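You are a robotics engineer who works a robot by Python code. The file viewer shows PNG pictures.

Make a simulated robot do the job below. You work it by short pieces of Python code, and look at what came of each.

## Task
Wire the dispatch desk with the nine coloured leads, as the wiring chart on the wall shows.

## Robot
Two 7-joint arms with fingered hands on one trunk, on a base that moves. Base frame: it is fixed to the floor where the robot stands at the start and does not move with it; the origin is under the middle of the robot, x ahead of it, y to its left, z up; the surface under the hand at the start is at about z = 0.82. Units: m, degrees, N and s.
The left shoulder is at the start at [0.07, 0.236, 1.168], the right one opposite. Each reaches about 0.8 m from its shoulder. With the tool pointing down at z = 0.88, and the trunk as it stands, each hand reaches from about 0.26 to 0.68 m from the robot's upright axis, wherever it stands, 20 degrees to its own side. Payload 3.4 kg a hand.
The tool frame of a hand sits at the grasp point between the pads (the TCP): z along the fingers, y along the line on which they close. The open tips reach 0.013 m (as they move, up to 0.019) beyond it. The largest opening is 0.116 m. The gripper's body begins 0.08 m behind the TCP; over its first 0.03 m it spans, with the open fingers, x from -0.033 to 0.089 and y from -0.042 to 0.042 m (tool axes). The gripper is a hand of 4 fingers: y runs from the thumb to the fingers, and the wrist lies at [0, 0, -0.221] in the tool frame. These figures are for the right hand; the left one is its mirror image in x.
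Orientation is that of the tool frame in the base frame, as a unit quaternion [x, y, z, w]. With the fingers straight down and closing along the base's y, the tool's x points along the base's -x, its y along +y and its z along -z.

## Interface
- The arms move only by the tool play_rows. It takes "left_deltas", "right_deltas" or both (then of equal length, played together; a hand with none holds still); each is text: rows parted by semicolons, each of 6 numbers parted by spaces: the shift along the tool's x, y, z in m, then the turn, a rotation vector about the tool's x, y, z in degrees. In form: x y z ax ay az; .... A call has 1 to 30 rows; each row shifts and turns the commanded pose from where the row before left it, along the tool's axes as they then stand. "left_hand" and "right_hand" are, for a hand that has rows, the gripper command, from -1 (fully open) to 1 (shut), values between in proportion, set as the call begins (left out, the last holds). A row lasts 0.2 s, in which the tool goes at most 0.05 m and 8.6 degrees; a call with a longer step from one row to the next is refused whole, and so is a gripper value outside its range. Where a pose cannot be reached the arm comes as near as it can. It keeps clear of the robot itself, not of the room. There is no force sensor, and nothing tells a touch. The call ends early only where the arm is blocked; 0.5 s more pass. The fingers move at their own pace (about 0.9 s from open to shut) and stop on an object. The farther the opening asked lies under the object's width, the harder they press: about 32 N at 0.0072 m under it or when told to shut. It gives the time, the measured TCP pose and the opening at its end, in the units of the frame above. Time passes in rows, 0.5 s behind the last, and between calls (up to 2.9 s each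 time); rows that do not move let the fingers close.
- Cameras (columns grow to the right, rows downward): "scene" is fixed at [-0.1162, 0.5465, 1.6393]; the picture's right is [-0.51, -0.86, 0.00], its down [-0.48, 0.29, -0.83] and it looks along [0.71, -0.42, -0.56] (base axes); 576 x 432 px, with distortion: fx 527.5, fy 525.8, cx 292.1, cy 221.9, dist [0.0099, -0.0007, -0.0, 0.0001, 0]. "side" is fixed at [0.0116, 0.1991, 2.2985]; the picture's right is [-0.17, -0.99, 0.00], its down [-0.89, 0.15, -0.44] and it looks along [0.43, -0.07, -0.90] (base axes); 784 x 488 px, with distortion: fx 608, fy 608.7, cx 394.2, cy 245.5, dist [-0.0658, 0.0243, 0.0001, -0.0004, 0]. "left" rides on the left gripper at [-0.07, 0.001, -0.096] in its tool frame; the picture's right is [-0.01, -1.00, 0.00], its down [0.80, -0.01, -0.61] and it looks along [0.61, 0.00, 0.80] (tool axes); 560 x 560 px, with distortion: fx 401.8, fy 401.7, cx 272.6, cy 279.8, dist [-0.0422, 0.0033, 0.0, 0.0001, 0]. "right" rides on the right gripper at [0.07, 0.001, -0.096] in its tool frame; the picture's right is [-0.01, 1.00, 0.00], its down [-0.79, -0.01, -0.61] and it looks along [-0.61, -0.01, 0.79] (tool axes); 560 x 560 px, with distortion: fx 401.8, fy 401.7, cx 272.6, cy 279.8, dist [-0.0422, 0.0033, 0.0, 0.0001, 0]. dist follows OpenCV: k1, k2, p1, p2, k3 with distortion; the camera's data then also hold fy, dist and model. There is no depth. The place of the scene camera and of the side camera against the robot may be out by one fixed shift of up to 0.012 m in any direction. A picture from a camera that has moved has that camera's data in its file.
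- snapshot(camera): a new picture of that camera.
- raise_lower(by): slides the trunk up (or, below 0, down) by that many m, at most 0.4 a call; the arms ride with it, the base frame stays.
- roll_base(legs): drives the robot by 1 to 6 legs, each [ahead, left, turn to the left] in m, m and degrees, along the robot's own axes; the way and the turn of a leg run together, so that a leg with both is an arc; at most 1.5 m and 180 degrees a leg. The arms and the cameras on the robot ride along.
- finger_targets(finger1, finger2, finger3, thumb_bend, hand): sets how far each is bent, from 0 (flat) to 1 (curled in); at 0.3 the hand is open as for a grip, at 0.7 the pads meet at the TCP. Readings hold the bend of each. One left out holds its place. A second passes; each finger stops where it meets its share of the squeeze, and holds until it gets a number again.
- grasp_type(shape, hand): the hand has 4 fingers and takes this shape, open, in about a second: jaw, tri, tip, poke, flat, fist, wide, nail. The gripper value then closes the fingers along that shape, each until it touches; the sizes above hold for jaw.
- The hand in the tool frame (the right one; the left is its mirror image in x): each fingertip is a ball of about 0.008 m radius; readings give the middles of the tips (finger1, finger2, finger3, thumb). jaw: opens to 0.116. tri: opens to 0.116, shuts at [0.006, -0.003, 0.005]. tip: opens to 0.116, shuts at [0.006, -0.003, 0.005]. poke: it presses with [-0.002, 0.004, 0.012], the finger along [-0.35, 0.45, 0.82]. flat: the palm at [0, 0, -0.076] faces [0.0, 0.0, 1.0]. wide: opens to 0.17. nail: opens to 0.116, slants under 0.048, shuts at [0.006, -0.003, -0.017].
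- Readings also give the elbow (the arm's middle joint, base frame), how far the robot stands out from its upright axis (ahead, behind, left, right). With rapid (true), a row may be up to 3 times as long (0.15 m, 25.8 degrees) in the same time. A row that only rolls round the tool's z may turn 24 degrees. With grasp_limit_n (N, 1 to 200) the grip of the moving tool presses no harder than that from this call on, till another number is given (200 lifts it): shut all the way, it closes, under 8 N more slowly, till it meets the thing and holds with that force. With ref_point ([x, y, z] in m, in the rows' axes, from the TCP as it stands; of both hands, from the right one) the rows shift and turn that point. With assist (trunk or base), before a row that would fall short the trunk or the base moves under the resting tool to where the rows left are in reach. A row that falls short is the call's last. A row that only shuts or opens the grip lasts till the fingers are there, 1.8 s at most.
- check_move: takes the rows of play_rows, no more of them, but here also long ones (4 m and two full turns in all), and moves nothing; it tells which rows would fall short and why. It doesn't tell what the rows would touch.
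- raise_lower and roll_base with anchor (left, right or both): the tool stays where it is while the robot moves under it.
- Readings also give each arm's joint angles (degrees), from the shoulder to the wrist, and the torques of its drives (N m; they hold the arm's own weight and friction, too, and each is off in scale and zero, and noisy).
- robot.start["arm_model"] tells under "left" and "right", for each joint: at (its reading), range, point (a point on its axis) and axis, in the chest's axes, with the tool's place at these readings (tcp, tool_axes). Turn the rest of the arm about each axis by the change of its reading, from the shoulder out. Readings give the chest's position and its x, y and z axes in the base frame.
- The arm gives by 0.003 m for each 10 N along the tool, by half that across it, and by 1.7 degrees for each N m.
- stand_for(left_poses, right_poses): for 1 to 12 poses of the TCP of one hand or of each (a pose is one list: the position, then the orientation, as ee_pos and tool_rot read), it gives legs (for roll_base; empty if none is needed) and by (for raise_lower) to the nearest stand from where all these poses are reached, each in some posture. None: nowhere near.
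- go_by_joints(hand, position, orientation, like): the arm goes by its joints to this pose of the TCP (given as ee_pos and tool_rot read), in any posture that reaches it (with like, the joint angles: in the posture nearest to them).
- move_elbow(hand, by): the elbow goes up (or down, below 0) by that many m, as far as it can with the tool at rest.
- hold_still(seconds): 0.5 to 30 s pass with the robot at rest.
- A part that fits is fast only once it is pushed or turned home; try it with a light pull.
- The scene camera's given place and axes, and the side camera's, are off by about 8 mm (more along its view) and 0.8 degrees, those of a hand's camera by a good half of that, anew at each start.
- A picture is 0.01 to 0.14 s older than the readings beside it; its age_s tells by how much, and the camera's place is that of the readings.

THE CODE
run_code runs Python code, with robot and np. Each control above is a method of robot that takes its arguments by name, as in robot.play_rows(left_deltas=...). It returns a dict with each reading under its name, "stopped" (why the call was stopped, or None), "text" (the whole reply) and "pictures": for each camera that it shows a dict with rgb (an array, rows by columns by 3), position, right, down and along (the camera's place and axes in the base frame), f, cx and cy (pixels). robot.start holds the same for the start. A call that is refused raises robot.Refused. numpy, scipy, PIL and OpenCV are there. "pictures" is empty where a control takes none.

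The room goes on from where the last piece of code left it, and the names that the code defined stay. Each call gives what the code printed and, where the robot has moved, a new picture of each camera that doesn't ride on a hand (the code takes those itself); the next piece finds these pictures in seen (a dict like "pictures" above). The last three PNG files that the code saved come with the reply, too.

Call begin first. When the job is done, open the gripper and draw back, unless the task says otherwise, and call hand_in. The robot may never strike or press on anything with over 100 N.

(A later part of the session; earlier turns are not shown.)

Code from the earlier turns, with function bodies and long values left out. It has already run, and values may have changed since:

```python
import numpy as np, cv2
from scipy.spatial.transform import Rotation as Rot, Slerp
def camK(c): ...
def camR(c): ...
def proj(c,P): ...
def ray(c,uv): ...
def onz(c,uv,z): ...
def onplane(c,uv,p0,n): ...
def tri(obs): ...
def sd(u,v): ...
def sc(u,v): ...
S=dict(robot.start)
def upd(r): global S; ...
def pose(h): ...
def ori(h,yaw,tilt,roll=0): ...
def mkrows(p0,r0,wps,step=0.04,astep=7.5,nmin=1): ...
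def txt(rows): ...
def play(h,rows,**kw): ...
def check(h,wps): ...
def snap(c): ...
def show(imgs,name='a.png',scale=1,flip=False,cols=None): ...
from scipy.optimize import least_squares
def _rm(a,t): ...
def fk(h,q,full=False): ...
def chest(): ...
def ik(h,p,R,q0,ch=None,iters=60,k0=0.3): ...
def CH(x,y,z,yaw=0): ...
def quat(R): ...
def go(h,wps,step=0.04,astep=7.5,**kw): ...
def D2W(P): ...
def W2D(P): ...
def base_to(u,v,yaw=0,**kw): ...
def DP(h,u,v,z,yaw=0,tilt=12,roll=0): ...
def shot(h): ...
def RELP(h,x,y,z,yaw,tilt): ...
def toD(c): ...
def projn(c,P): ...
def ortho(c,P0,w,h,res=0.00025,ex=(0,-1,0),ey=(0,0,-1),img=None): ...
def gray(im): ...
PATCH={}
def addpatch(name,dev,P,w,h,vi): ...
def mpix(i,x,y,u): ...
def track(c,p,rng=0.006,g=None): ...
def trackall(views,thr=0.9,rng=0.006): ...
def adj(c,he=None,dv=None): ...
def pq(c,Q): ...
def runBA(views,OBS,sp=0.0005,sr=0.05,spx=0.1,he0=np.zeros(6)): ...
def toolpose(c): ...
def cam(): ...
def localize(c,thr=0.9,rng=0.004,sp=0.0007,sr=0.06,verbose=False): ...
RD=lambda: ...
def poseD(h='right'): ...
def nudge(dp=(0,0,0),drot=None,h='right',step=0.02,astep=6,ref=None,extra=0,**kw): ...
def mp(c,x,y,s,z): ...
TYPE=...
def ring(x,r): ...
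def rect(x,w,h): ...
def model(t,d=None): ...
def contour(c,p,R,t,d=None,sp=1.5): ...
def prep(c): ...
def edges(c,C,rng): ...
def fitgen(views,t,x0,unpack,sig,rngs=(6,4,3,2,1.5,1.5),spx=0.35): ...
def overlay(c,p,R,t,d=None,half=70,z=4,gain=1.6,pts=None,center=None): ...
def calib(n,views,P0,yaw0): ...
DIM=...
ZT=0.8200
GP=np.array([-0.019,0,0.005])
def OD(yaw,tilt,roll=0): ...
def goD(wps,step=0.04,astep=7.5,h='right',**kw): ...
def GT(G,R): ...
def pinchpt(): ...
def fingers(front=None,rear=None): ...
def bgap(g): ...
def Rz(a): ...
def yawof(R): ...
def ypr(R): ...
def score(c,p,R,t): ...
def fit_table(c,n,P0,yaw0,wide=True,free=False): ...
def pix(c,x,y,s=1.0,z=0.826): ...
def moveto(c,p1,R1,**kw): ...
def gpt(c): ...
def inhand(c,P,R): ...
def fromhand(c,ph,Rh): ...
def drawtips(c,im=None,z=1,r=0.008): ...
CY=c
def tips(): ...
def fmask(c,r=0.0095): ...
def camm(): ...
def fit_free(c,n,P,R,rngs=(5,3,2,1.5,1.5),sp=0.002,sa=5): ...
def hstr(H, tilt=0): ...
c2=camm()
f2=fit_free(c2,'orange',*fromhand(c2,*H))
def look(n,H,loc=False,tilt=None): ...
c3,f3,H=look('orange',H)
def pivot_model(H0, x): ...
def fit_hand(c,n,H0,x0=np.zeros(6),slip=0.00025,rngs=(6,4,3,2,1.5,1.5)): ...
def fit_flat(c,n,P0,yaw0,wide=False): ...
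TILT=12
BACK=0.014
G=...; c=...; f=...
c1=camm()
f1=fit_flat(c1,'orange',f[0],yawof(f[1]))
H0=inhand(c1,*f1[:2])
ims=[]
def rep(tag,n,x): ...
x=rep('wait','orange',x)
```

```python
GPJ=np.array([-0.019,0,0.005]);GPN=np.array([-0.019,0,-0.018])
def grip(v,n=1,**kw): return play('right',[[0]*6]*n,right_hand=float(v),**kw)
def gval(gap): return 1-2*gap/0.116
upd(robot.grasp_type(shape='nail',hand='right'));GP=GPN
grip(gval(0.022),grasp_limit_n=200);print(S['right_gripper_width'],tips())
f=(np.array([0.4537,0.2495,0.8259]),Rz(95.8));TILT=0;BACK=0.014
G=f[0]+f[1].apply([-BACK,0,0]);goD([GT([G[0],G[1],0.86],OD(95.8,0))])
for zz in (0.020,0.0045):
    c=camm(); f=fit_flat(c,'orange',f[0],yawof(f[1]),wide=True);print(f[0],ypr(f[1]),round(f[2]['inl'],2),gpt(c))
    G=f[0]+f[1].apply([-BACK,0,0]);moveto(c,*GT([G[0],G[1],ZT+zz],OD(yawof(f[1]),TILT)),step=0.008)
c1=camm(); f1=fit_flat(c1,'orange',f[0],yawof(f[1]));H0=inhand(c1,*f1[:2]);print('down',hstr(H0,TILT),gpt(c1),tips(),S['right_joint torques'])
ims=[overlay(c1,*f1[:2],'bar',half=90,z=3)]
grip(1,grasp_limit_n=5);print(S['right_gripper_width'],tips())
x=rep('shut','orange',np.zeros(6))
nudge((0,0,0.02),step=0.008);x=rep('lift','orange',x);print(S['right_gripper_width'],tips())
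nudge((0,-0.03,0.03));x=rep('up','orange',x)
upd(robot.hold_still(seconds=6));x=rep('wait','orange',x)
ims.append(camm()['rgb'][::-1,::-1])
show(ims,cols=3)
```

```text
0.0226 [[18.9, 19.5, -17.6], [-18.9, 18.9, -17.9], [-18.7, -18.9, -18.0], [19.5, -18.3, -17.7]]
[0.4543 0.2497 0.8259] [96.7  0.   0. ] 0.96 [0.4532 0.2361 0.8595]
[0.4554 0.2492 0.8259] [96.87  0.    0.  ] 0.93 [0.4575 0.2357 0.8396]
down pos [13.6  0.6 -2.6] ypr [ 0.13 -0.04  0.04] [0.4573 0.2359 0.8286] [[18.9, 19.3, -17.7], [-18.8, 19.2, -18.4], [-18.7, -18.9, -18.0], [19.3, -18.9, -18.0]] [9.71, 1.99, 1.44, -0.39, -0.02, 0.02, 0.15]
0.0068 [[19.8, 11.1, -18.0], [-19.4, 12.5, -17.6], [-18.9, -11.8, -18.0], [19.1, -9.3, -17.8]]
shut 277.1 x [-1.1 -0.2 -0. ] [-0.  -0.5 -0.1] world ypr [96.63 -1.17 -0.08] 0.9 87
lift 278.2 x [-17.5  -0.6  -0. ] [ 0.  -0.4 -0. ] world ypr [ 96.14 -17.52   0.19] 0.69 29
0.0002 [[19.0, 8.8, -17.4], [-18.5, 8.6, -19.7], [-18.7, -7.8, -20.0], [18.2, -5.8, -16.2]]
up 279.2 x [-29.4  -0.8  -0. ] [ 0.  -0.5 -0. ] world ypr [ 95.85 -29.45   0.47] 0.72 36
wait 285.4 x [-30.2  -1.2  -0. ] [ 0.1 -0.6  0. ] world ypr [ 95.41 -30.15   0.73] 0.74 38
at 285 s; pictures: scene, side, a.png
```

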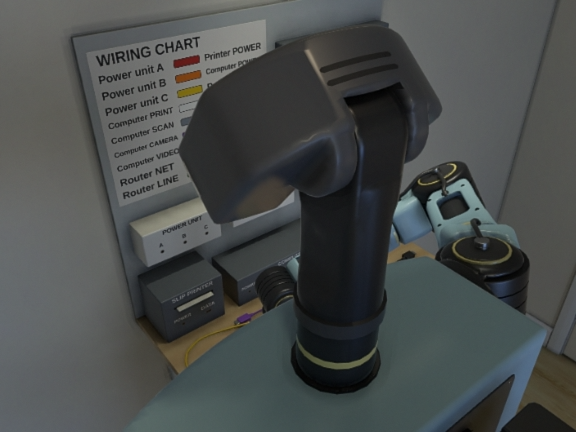

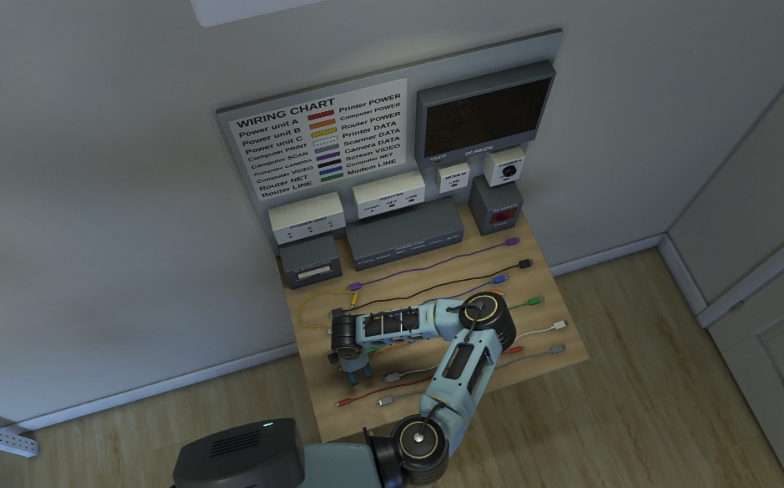

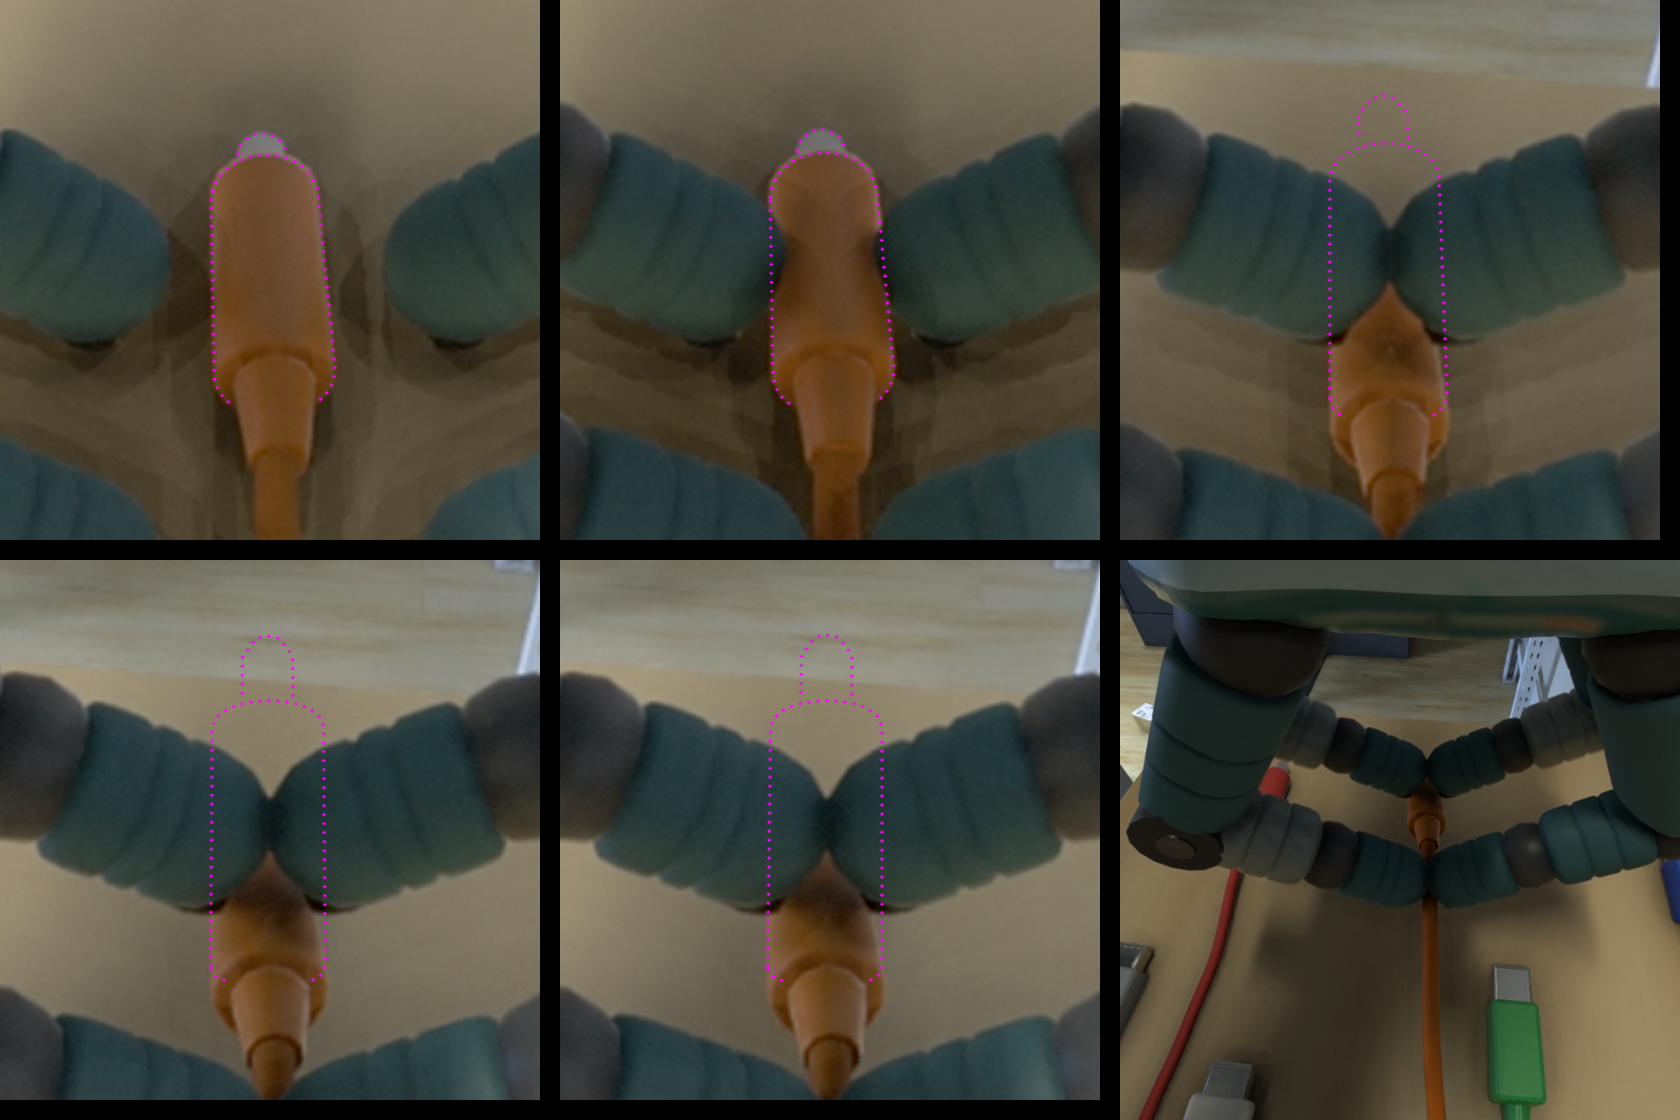

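```python
GP=GPJ
fingers(front=0.6);print(tips(),S['right_bend'])
cA=camm()
p,r=poseD();ref=p+r.apply([0.019,0,-0.014]);print(ref)
ax=r.apply([0,1,0])
nudge((0,0,0),drot=-25*ax,ref=ref);print(poseD()[1].apply([0,0,1]),pinchpt())
cB=camm();print(tips())
show([drawtips(cA,z=2)[340:900,340:900],drawtips(cB,z=2)[340:900,340:900]])
```

```text
[[19.0, 7.9, -18.3], [-19.1, 6.6, -15.2], [-19.8, -7.3, -15.2], [18.9, -6.3, -16.4]] [0.75, 0.75, 0.75, 0.56]
[0.4626 0.1656 0.8715]
[-0.0574  0.416  -0.9075] [0.4569 0.2071 0.871 ]
[[19.0, 7.9, -18.3], [-19.2, 7.3, -10.3], [-19.1, -7.1, -9.9], [18.9, -6.3, -16.4]]
at 290 s; pictures: scene, side, a.png
```

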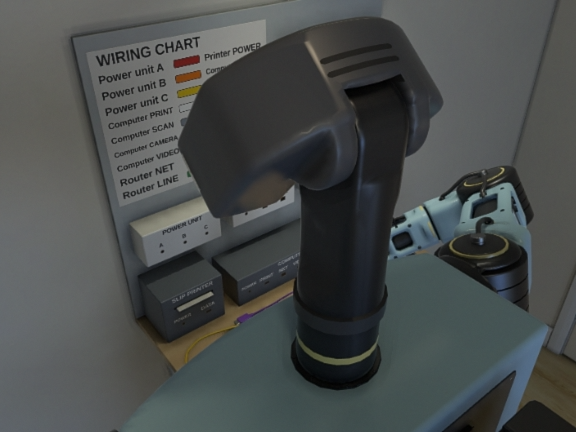

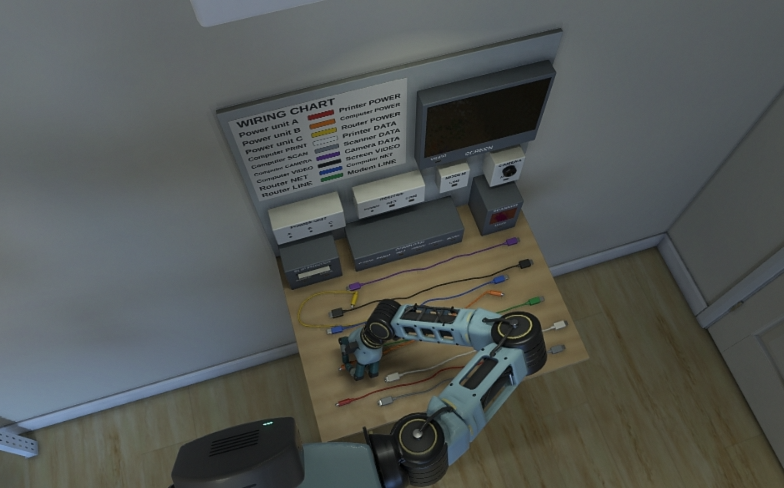

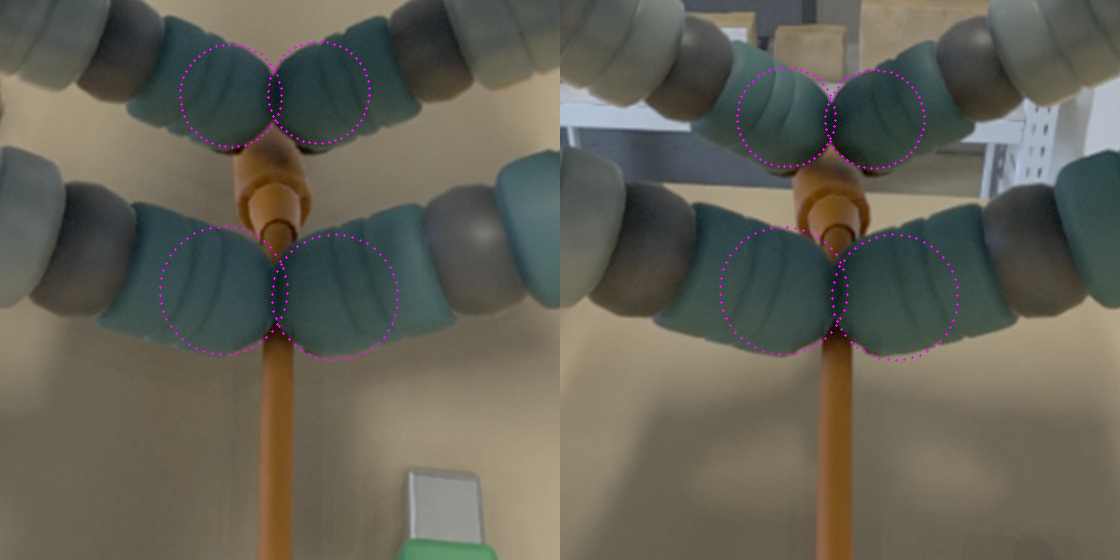

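```python
for k in range(3):
    upd(robot.finger_targets(finger2=0.3,finger3=0.3,hand='right'));print(tips(),S['right_bend'])
cA=camm()
for k in range(2):
    upd(robot.finger_targets(finger2=0.6,finger3=0.6,hand='right'));print(tips(),S['right_bend'])
cB=camm()
show([drawtips(cA,z=2)[340:900,340:900],drawtips(cB,z=2)[340:900,340:900]])
```

```text
[[19.0, 7.9, -18.3], [-18.8, 17.6, -1.7], [-18.9, -16.9, -3.5], [18.9, -6.3, -16.4]] [0.75, 0.65, 0.65, 0.56]
[[19.0, 7.9, -18.3], [-18.9, 31.0, 0.6], [-19.5, -31.2, 0.0], [18.9, -6.3, -16.4]] [0.75, 0.55, 0.55, 0.56]
[[19.0, 7.9, -18.3], [-18.5, 39.0, 4.2], [-18.3, -38.4, 4.5], [18.9, -6.3, -16.4]] [0.75, 0.49, 0.5, 0.56]
[[19.0, 7.9, -18.3], [-18.6, 29.5, 4.9], [-19.8, -30.4, 4.7], [18.9, -6.3, -16.4]] [0.75, 0.55, 0.54, 0.56]
[[19.0, 7.9, -18.3], [-19.4, 21.5, 3.9], [-18.6, -22.8, 5.6], [18.9, -6.3, -16.4]] [0.75, 0.6, 0.59, 0.56]
at 297 s; pictures: scene, side, a.png
```

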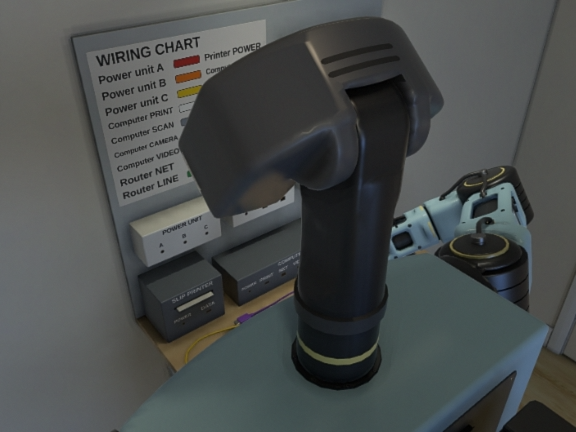

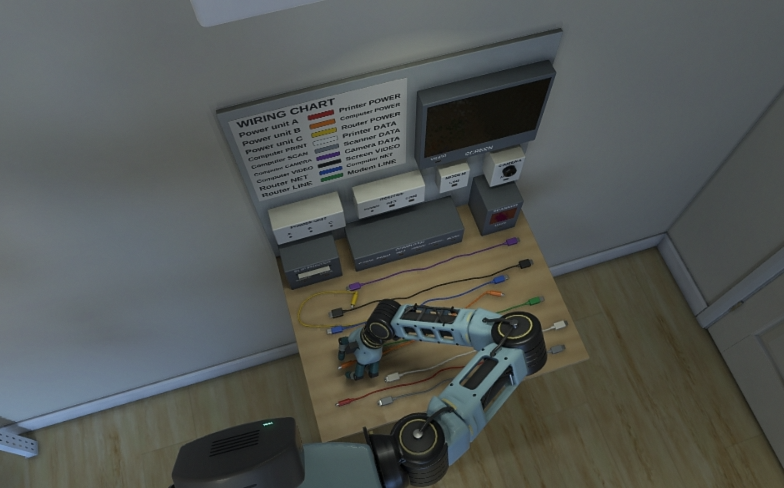

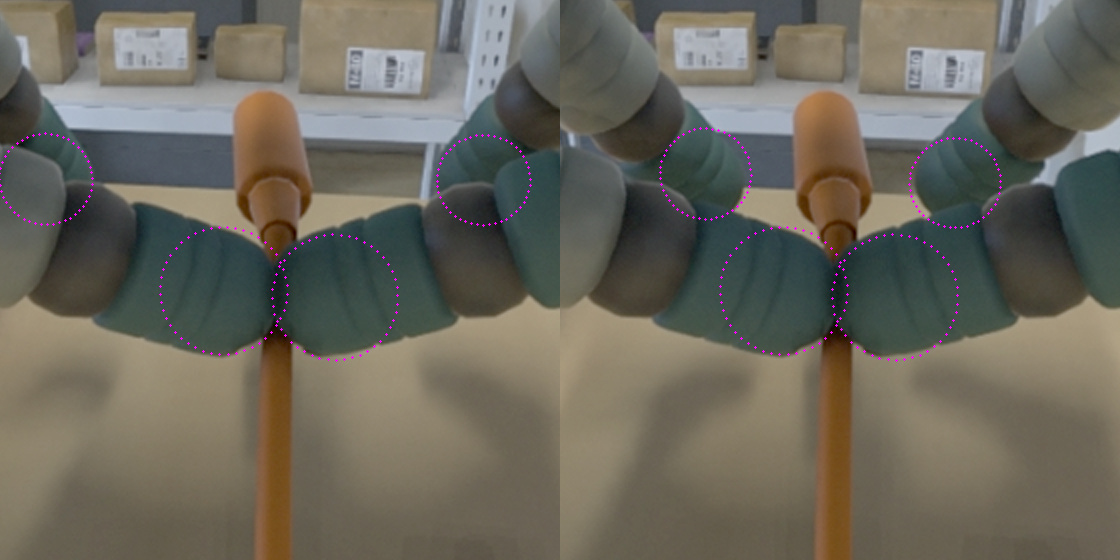

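```python
p,r=poseD();ref=p+r.apply([0.019,0,-0.018])
nudge((0,0.025,ZT+0.0135-ref[2]),step=0.012)
grip(gval(0.024),n=3,grasp_limit_n=200);print(S['right_shape'],tips())
nudge((0,0,0.06));CO=camm()
goD([GT([0.52,-0.05,0.96],OD(20,12))])
upd(robot.grasp_type(shape='jaw',hand='left'))
base_to(0.17,0.0)
print(pinchpt(),poseD('left')[0])
def camL(he=None):
    c=toD(shot('left')); return adj(c,he) if he is not None else c
LV=[]
goD([(np.array([0.50,0.40,1.0]),ori('left',-30,12))],h='left')
for ps in [(0.58,0.22,1.0,0,20,0),(0.60,0.24,0.92,-25,20,0),(0.62,0.28,1.04,-45,20,0),(0.60,0.15,1.04,-10,25,8),(0.58,0.12,0.91,-20,25,-8),(0.60,0.22,0.90,-55,20,0),(0.60,0.25,1.05,5,30,0),(0.63,0.18,1.03,-55,25,0)]:
    try:
        go('left',[DP('left',*ps)]);LV.append(camL());print(ps,S['left_joint angles'])
    except RuntimeError as e: print(ps,str(e)[:200])
show(LV,flip=True,cols=4,scale=0.5)
```

```text
nail [[19.6, 20.2, -18.2], [-18.7, 20.1, -17.8], [-18.3, -19.2, -17.5], [19.0, -19.5, -18.1]]
[ 0.5888 -0.4107  0.9603] [0.3623 0.5229 1.0086]
(0.58, 0.22, 1.0, 0, 20, 0) [26.7, 59.2, -34.3, 136.2, -129.5, 95.7, 145.5]
(0.6, 0.24, 0.92, -25, 20, 0) [18.3, 65.4, -37.3, 124.7, -126.4, 71.6, 113.1]
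(0.62, 0.28, 1.04, -45, 20, 0) [30.1, 73.9, -26.1, 120.4, -97.1, 81.3, 82.2]
(0.6, 0.15, 1.04, -10, 25, 8) [46.5, 43.4, -51.9, 134.3, -137.3, 108.2, 144.9]
(0.58, 0.12, 0.91, -20, 25, -8) [27.1, 53.4, -55.3, 128.4, -140.3, 70.6, 135.7]
(0.6, 0.22, 0.9, -55, 20, 0) [33.0, 66.6, -54.2, 116.2, -111.6, 63.1, 78.4]
(0.6, 0.25, 1.05, 5, 30, 0) [39.4, 73.4, -41.7, 141.4, -126.5, 86.8, 155.3]
(0.63, 0.18, 1.03, -55, 25, 0) [45.7, 62.7, -45.6, 120.7, -101.9, 77.3, 83.7]
at 323 s; pictures: scene, side, a.png
```

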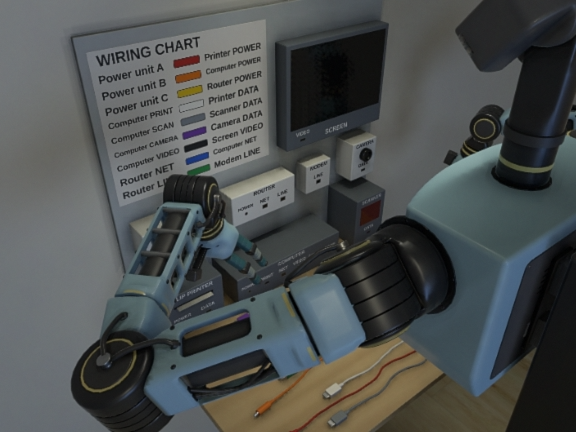

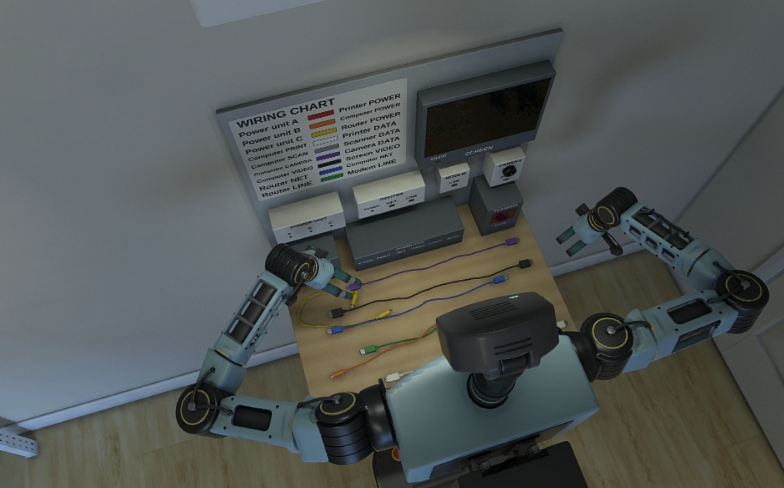

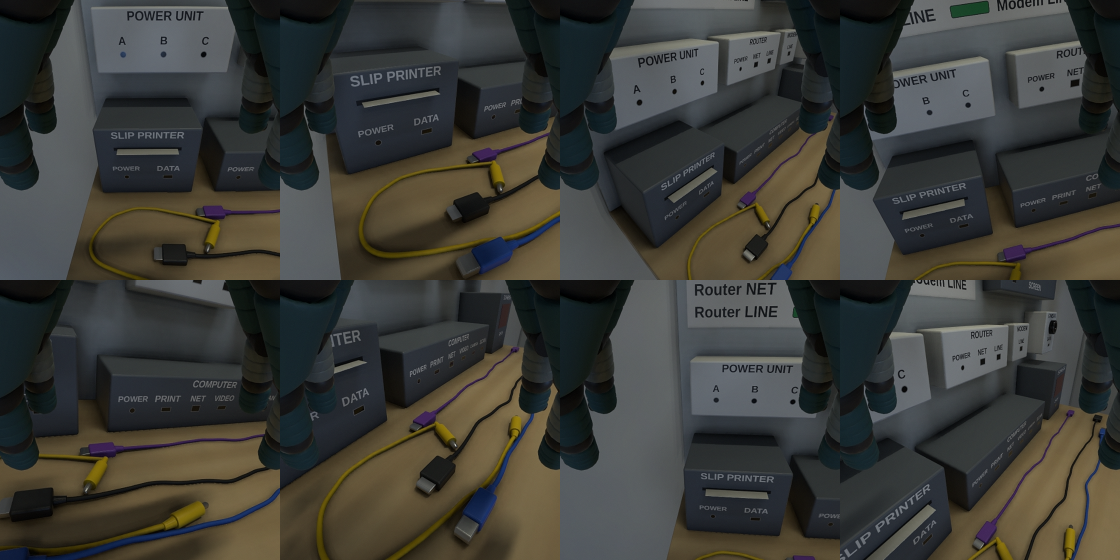

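```python
HEL=np.zeros(6)
for rng,thr in ((0.016,0.85),(0.004,0.9),(0.003,0.9)):
    O=trackall([adj(c,HEL) for c in LV],thr,rng)
    vi=np.array([o[0] for o in O]);P=np.array([PATCH[o[1]]['P'] for o in O]);uv=np.array([o[2] for o in O])
    sg=np.r_[[0.02]*3,[0.01]*3,np.tile([np.radians(0.05)]*3+[0.0006]*3,len(LV))]
    def f(x):
        y=x*sg;return np.r_[np.concatenate([(projn(adj(c,y[:6],y[6+6*i:12+6*i]),P[vi==i])-uv[vi==i]).ravel()/0.15 for i,c in enumerate(LV)]),x]
    s=least_squares(f,np.r_[HEL/sg[:6],np.zeros(6*len(LV))],loss='cauchy',f_scale=10 if rng>0.01 else 2,max_nfev=40);HEL=(s.x*sg)[:6]
    print(len(O),np.degrees(HEL[:3]),HEL[3:]*1000,np.median(np.abs(s.fun[:2*len(O)]))*0.15,(s.x*sg)[6:].reshape(-1,6)[:,3:].std(0))
go('left',[DP('left',0.52,0.40,1.02,-40,15)])
show([CO],flip=True)
```

```text
83 [ 0.2195 -0.2205  0.4998] [ 4.7366 -2.3476  6.7549] 0.03514361771175345 [0.0007 0.0004 0.0005]
80 [ 0.2197 -0.2424  0.5084] [ 4.8786 -2.3461  6.8333] 0.021153693045931732 [0.0007 0.0003 0.0005]
80 [ 0.2226 -0.2442  0.5087] [ 4.8872 -2.3351  6.8347] 0.02076034617721234 [0.0007 0.0003 0.0005]
at 325 s; pictures: scene, side, a.png
```

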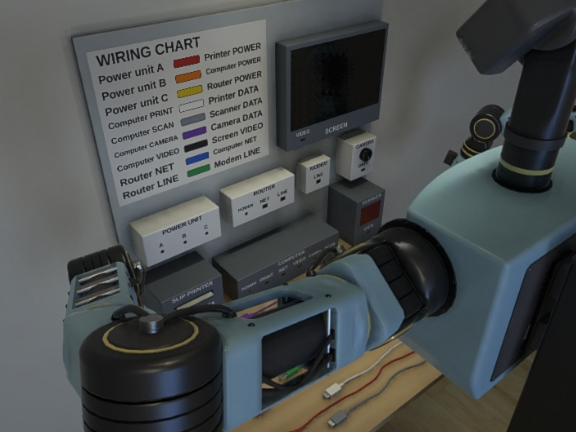

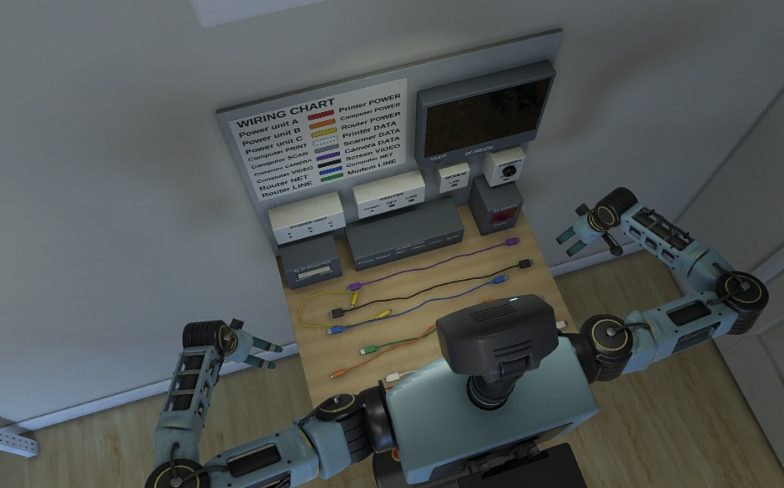

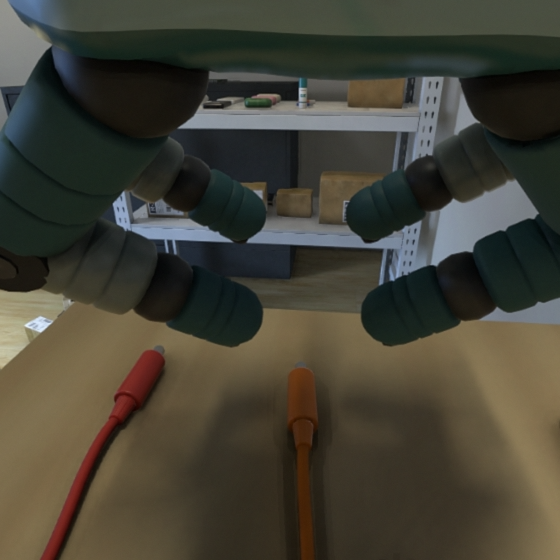

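```python
def ft(**kw): upd(robot.finger_targets(hand='right',**{k:float(v) for k,v in kw.items()}))
def ready(W):
    if S['right_shape']!='nail': 
        upd(robot.grasp_type(shape='nail',hand='right'))
    grip(gval(0.018),grasp_limit_n=200)
    ft(finger2=0.45,finger3=0.45);b=bgap(W+0.011);ft(finger2=b,finger3=b)
for a,b in ((0.9,0.9),(0.9,0.8),(1.0,1.0)):
    ready(0.012);print('ready',tips())
    ft(finger1=a,thumb_bend=b);print(a,b,tips(),S['right_bend'])
    upd(robot.hold_still(seconds=2));print('   ',tips())
    c=cam()
ready(0.012)
show([drawtips(c),drawtips(cam())])
```

```text
ready [[19.2, 17.1, -17.1], [-19.4, 19.7, 4.5], [-18.9, -19.1, 4.2], [19.1, -16.9, -17.8]]
0.9 0.9 [[18.9, 10.6, -7.6], [-19.0, 20.2, 3.8], [-18.9, -19.1, 4.2], [18.8, 2.0, -1.7]] [0.72, 0.62, 0.62, 0.83]
    [[19.0, 11.6, -8.8], [-19.0, 20.2, 3.8], [-18.9, -19.1, 4.2], [18.8, 2.0, -1.7]]
ready [[19.0, 16.7, -18.1], [-19.3, 18.5, 4.7], [-19.5, -19.3, 3.9], [18.6, -17.2, -17.5]]
0.9 0.8 [[19.2, 8.4, -7.9], [-19.6, 20.3, 4.1], [-18.6, -20.0, 3.9], [19.5, -0.7, 1.2]] [0.73, 0.62, 0.62, 0.77]
    [[19.3, 6.8, -7.9], [-19.6, 20.3, 4.1], [-18.6, -20.0, 3.9], [19.5, -0.7, 1.2]]
ready [[19.2, 16.5, -17.7], [-19.0, 18.9, 4.2], [-19.0, -18.7, 3.7], [18.8, -16.8, -17.8]]
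1.0 1.0 [[19.3, 4.0, -23.8], [-18.8, 20.7, 3.9], [-18.9, -19.3, 4.5], [18.7, 4.9, -5.0]] [0.79, 0.62, 0.62, 0.89]
    [[18.6, 5.1, -24.5], [-18.8, 20.7, 3.9], [-18.9, -19.3, 4.5], [19.5, 7.5, -5.8]]
at 355 s; pictures: scene, side, a.png
```

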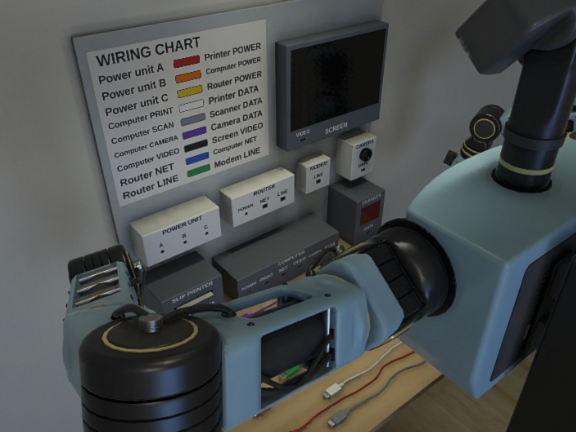

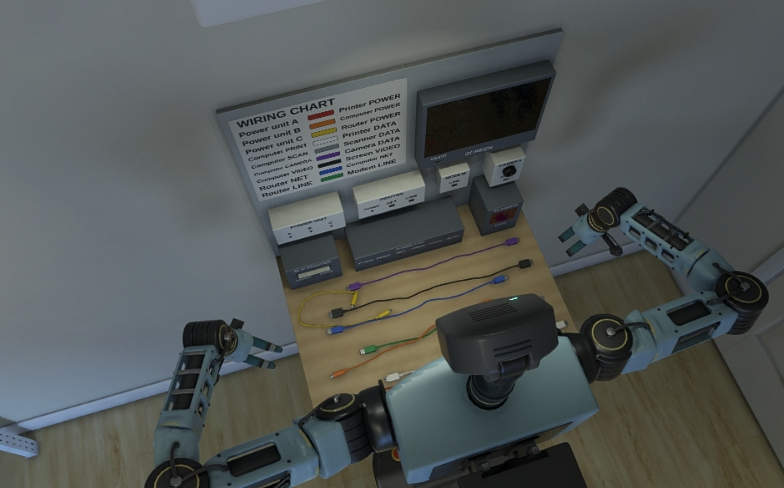

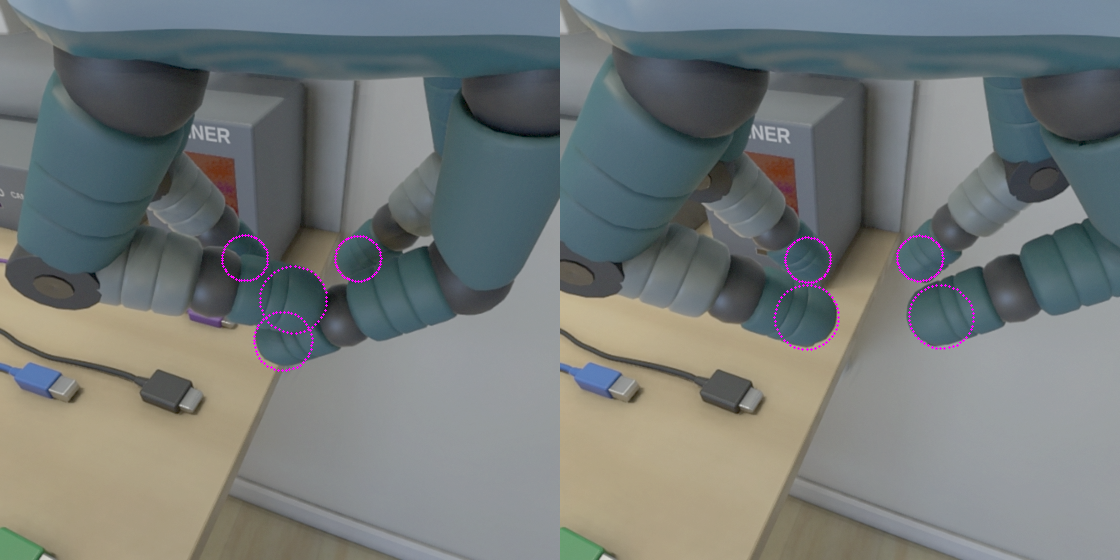

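```python
RP=np.array([0.019,0,-0.018])   # rear nail pair, tool frame
def RT(G,R): return (np.array(G,float)-R.apply(RP),R)
def rpt(c):
    p,r=toolpose(c);return p+r.apply(RP)
def crop(c,x0=180,x1=430,y0=170,y1=380,z=2,gain=1.8):
    im=np.clip(255*(c['rgb'][::-1,::-1]/255.)**(1/gain),0,255).astype(np.uint8)
    return cv2.resize(np.ascontiguousarray(im[y0:y1,x0:x1]),None,fx=z,fy=z,interpolation=cv2.INTER_CUBIC)
base_to(0.07,0.30)
grip(gval(0.018),grasp_limit_n=200);print(S['right_shape'],tips())
f=fit_flat(CO,'orange',pix(CO,302,372),95,wide=True);print(f[0],ypr(f[1]),f[2]['inl'])
XR=0.055;TH0=25
G=f[0]+f[1].apply([-XR,0,0])
goD([RT([0.47,0.05,0.93],OD(40,15)),RT([G[0],G[1],0.87],OD(yawof(f[1]),TH0))]);print(S['right_joint angles'])
for zz in (0.022,0.0065):
    c=camm(); f=fit_flat(c,'orange',f[0],yawof(f[1]),wide=zz>0.02);print(f[0],ypr(f[1]),round(f[2]['inl'],2),rpt(c))
    G=f[0]+f[1].apply([-XR,0,0]);moveto(c,*RT([G[0],G[1],ZT+zz],OD(yawof(f[1]),TH0)),step=0.008)
c1=camm();f1=fit_flat(c1,'orange',f[0],yawof(f[1]));print(f1[0],rpt(c1));ims=[crop(c1)]
grip(1,n=3,grasp_limit_n=8);print(tips());c2=camm();ims.append(crop(c2));print(rpt(c2))
nudge((0,0,0.017),step=0.006);print(tips());c3=camm();ims.append(crop(c3));print(rpt(c3))
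ft(finger2=0.3,finger3=0.3);print(tips());b=bgap(0.024);ft(finger2=b,finger3=b);print(tips());c4=camm();ims.append(crop(c4))
show(ims,cols=2)
```

```text
nail [[19.5, 16.6, -18.2], [-18.7, 26.2, -14.7], [-18.5, -25.8, -14.6], [19.2, -17.3, -17.5]]
[0.4535 0.2423 0.8259] [95.89  0.    0.  ] 1.0
[69.2, 49.5, -102.1, 108.8, 83.4, -47.9, -129.4]
[0.4541 0.2424 0.8259] [95.86  0.    0.  ] 1.0 [0.4591 0.1896 0.8684]
[0.4543 0.2407 0.8259] [95.99  0.    0.  ] 1.0 [0.4603 0.1871 0.8423]
[0.4547 0.2456 0.8259] [0.461  0.1869 0.831 ]
[[19.5, 8.5, -15.9], [-19.2, 5.9, -15.0], [-19.1, -5.8, -14.7], [19.6, -6.5, -15.9]]
[0.4602 0.1855 0.8317]
[[19.5, 8.5, -15.9], [-18.1, 6.1, -15.9], [-19.0, -5.7, -16.6], [19.6, -6.5, -15.9]]
[0.4603 0.1857 0.8444]
[[19.5, 8.5, -15.9], [-18.5, 17.7, -8.3], [-18.6, -17.5, -7.5], [19.6, -6.5, -15.9]]
[[19.5, 8.5, -15.9], [-18.9, 13.3, -3.8], [-19.0, -12.2, -4.0], [19.6, -6.5, -15.9]]
at 369 s; pictures: scene, side, a.png
```

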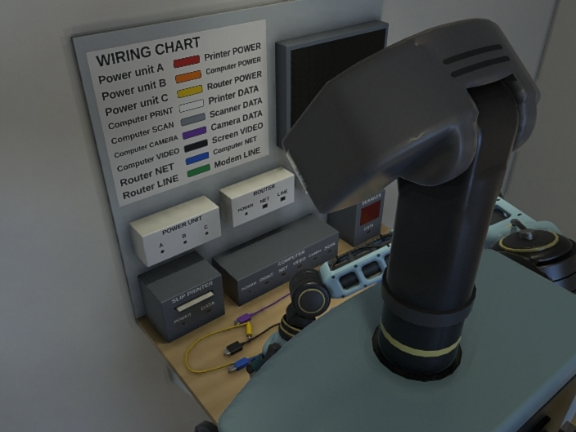

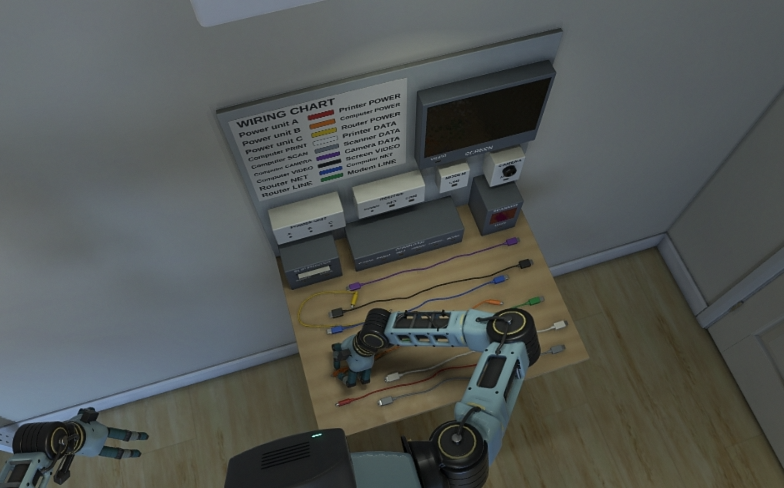

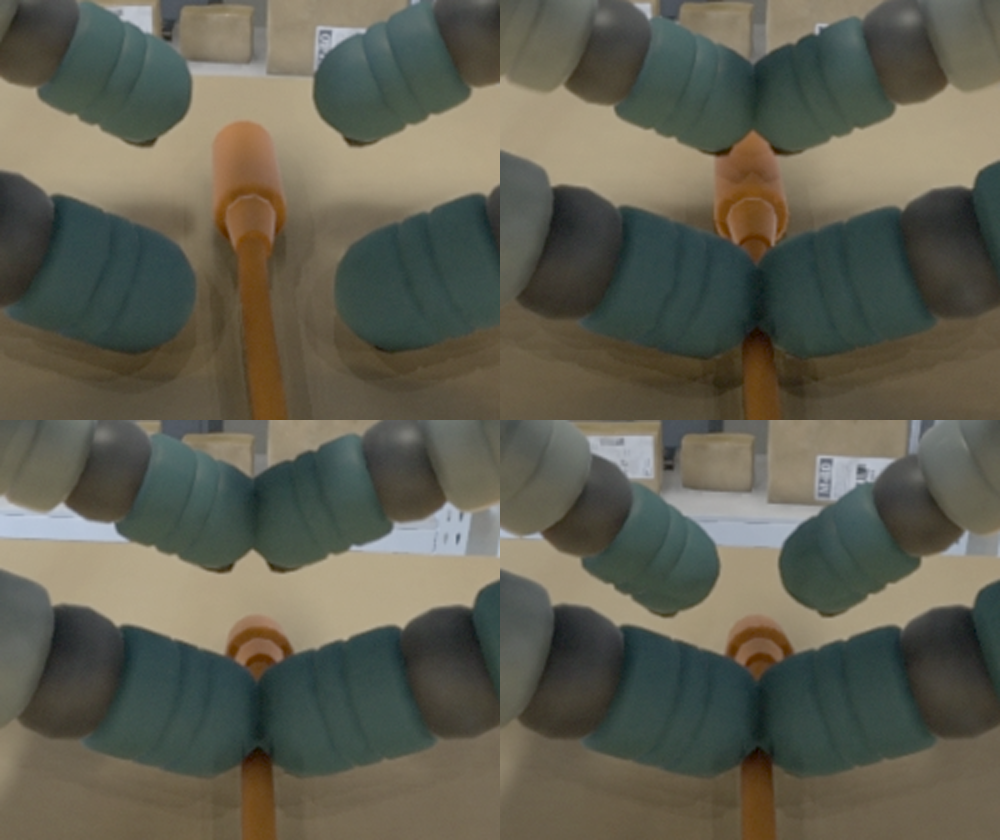

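```python
play('right',[[0]*6],grasp_limit_n=200);print(tips())
ft(finger2=0.45,finger3=0.45);print(tips());b=bgap(0.024);ft(finger2=b,finger3=b);print(tips())
c=camm();p,r=toolpose(c);rp=rpt(c);R=OD(96,9)
p1=rp-R.apply(RP);p1[2]+=ZT+0.0100-(p1+R.apply(GPJ))[2]
moveto(c,p1,R,step=0.006)
c5=camm();print(gpt(c5),rpt(c5));ims=[crop(c5)]
def H_nominal(back=0.013,ang=24):
    Rh=OD(0,ang).inv();return (GPJ+Rh.apply([back,0,0]),Rh)
f5=fit_free(c5,'orange',*fromhand(c5,*H_nominal()),rngs=(9,6,4,3,2,1.5));print(f5[0],ypr(f5[1]),hstr(inhand(c5,*f5[:2]),24))
ft(finger2=0.72,finger3=0.72);print(tips());c6=camm();ims.append(crop(c6))
nudge((0,-0.02,0.04),step=0.008);c7=camm();ims.append(crop(c7));print(tips())
upd(robot.hold_still(seconds=8));c8=camm();ims.append(crop(c8));print(tips())
H=inhand(c5,*f5[:2])
for c in (c6,c7,c8):
    f=fit_free(c,'orange',*fromhand(c,*H));print(hstr(inhand(c,*f[:2]),24),f[2]['inl'])
show(ims,cols=2)
```

```text
[[19.5, 8.5, -15.9], [-19.7, 17.3, 3.2], [-19.3, -17.5, 3.9], [19.6, -6.5, -15.9]]
[[19.5, 8.5, -15.9], [-18.9, 44.6, 4.4], [-18.3, -44.4, 5.0], [19.6, -6.5, -15.9]]
[[19.5, 8.5, -15.9], [-18.3, 21.2, 5.0], [-19.4, -19.7, 5.3], [19.6, -6.5, -15.9]]
[0.4567 0.2262 0.8309] [0.4609 0.1854 0.848 ]
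[0.458  0.2362 0.8275] [93.92 17.28 -0.69] pos [10.3 -2.2 -0.8] ypr [-1.86  1.96 -0.03]
[[19.5, 8.5, -15.9], [-18.4, 11.3, 4.9], [-18.5, -11.0, 5.0], [19.6, -6.5, -15.9]]
[[19.5, 8.5, -15.9], [-19.3, 10.9, 6.3], [-18.5, -11.0, 5.0], [19.6, -6.5, -15.9]]
[[19.5, 8.5, -15.9], [-19.3, 10.9, 6.3], [-18.5, -11.0, 5.0], [19.6, -6.5, -15.9]]
pos [10.3  0.2 -0.4] ypr [4.43 1.7  0.17] 0.9285714285714286
pos [10.5  0.5 -1.9] ypr [5.12 6.39 0.48] 0.9032258064516129
pos [10.4  0.5 -1.8] ypr [5.76 3.83 0.35] 0.96
at 384 s; pictures: scene, side, a.png
```

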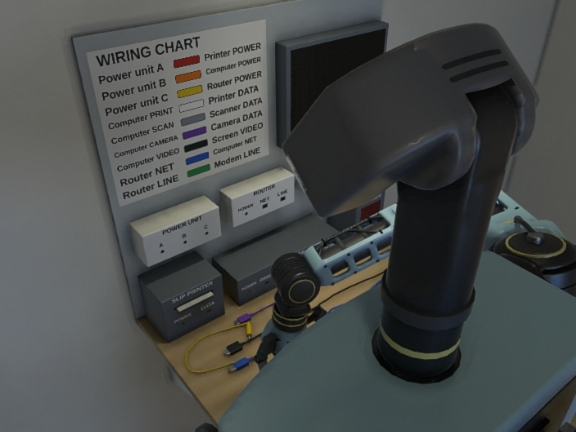

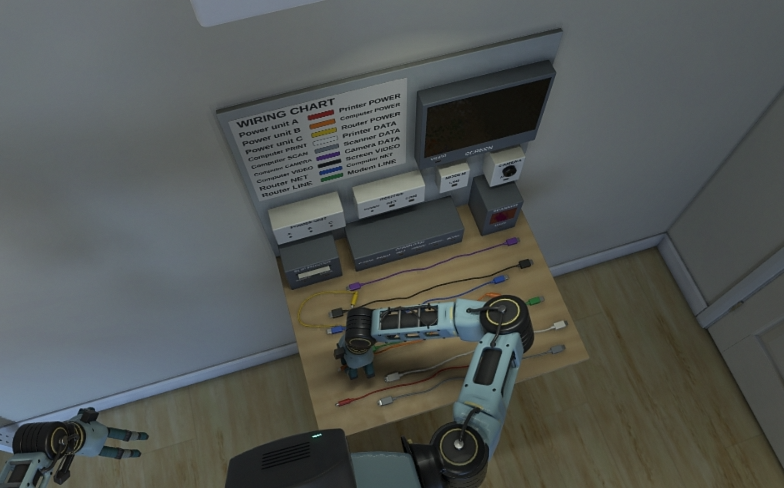

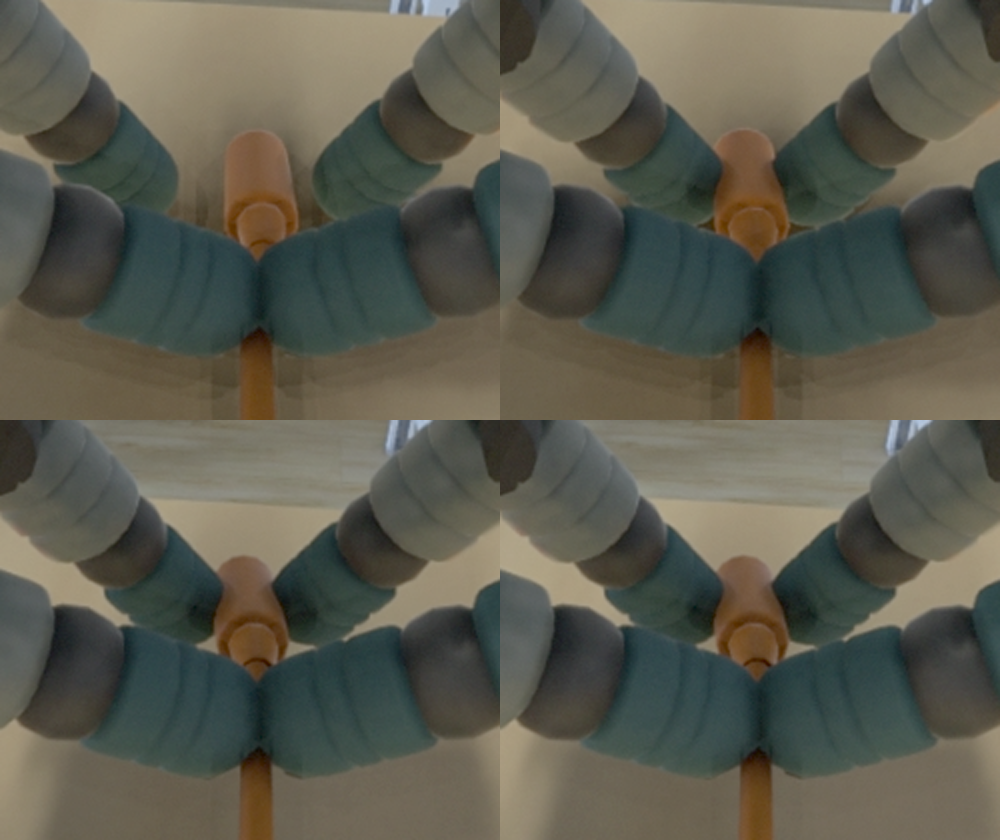

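```python
goD([GT([0.49,0.17,0.90],OD(45,20)),GT([0.52,0.15,0.90],OD(0,27))],step=0.02,astep=6)
print(S['right_joint angles'])
goD([(np.array([0.45,0.45,0.95]),ori('left',-70,20)),(np.array([0.50,0.29,0.90]),ori('left',-85,28))],h='left');print(S['left_joint angles'])
cr=localize(camm());cl=camL(HEL);print(cr['n'])
f=fit_free(cr,'orange',*fromhand(cr,*H_nominal(0.0105,27)));print('mono',f[0],ypr(f[1]),hstr(inhand(cr,*f[:2]),27))
def fit_stereo(cr,cl,n,P,R,rngs=(6,4,3,2,1.5)):
    t=TYPE[n];cs=[cr,cl]
    def un(x,i):
        c=cs[i]
        if i==1: c=dict(c);c['position']=c['position']+x[6:9]
        return c,P+x[:3],R*Rot.from_rotvec(np.radians(x[3:6])),None
    x,info=fitgen(cs,t,np.zeros(9),un,[0.003]*3+[5 if t!='bar' else 0.01,8,8]+[0.0006]*3,rngs=rngs)
    c,P,R,_=un(x,1);return P,R,info,c
fs=fit_stereo(cr,cl,'orange',*f[:2]);print('stereo',fs[0],ypr(fs[1]),hstr(inhand(cr,*fs[:2]),27),fs[2]['inl'])
show([cl['rgb'][::-1,::-1],overlay(fs[3],*fs[:2],'bar'),overlay(cr,*fs[:2],'bar')])
```

```text
[63.5, 52.3, -95.6, 125.4, 33.7, -73.8, -6.5]
[42.0, 28.0, -62.5, 101.2, -118.4, 72.0, 64.0]
0
mono [0.5301 0.1512 0.898 ] [-0.76  2.35 -0.04] pos [10.   0.1 -1.8] ypr [-0.67  1.93 -0.01]
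stereo [0.5303 0.1512 0.8979] [-0.55  2.97 -0.03] pos [10.2  0.1 -1.9] ypr [-0.46  2.55 -0.  ] 0.3315508021390374
at 391 s; pictures: scene, side, a.png
```

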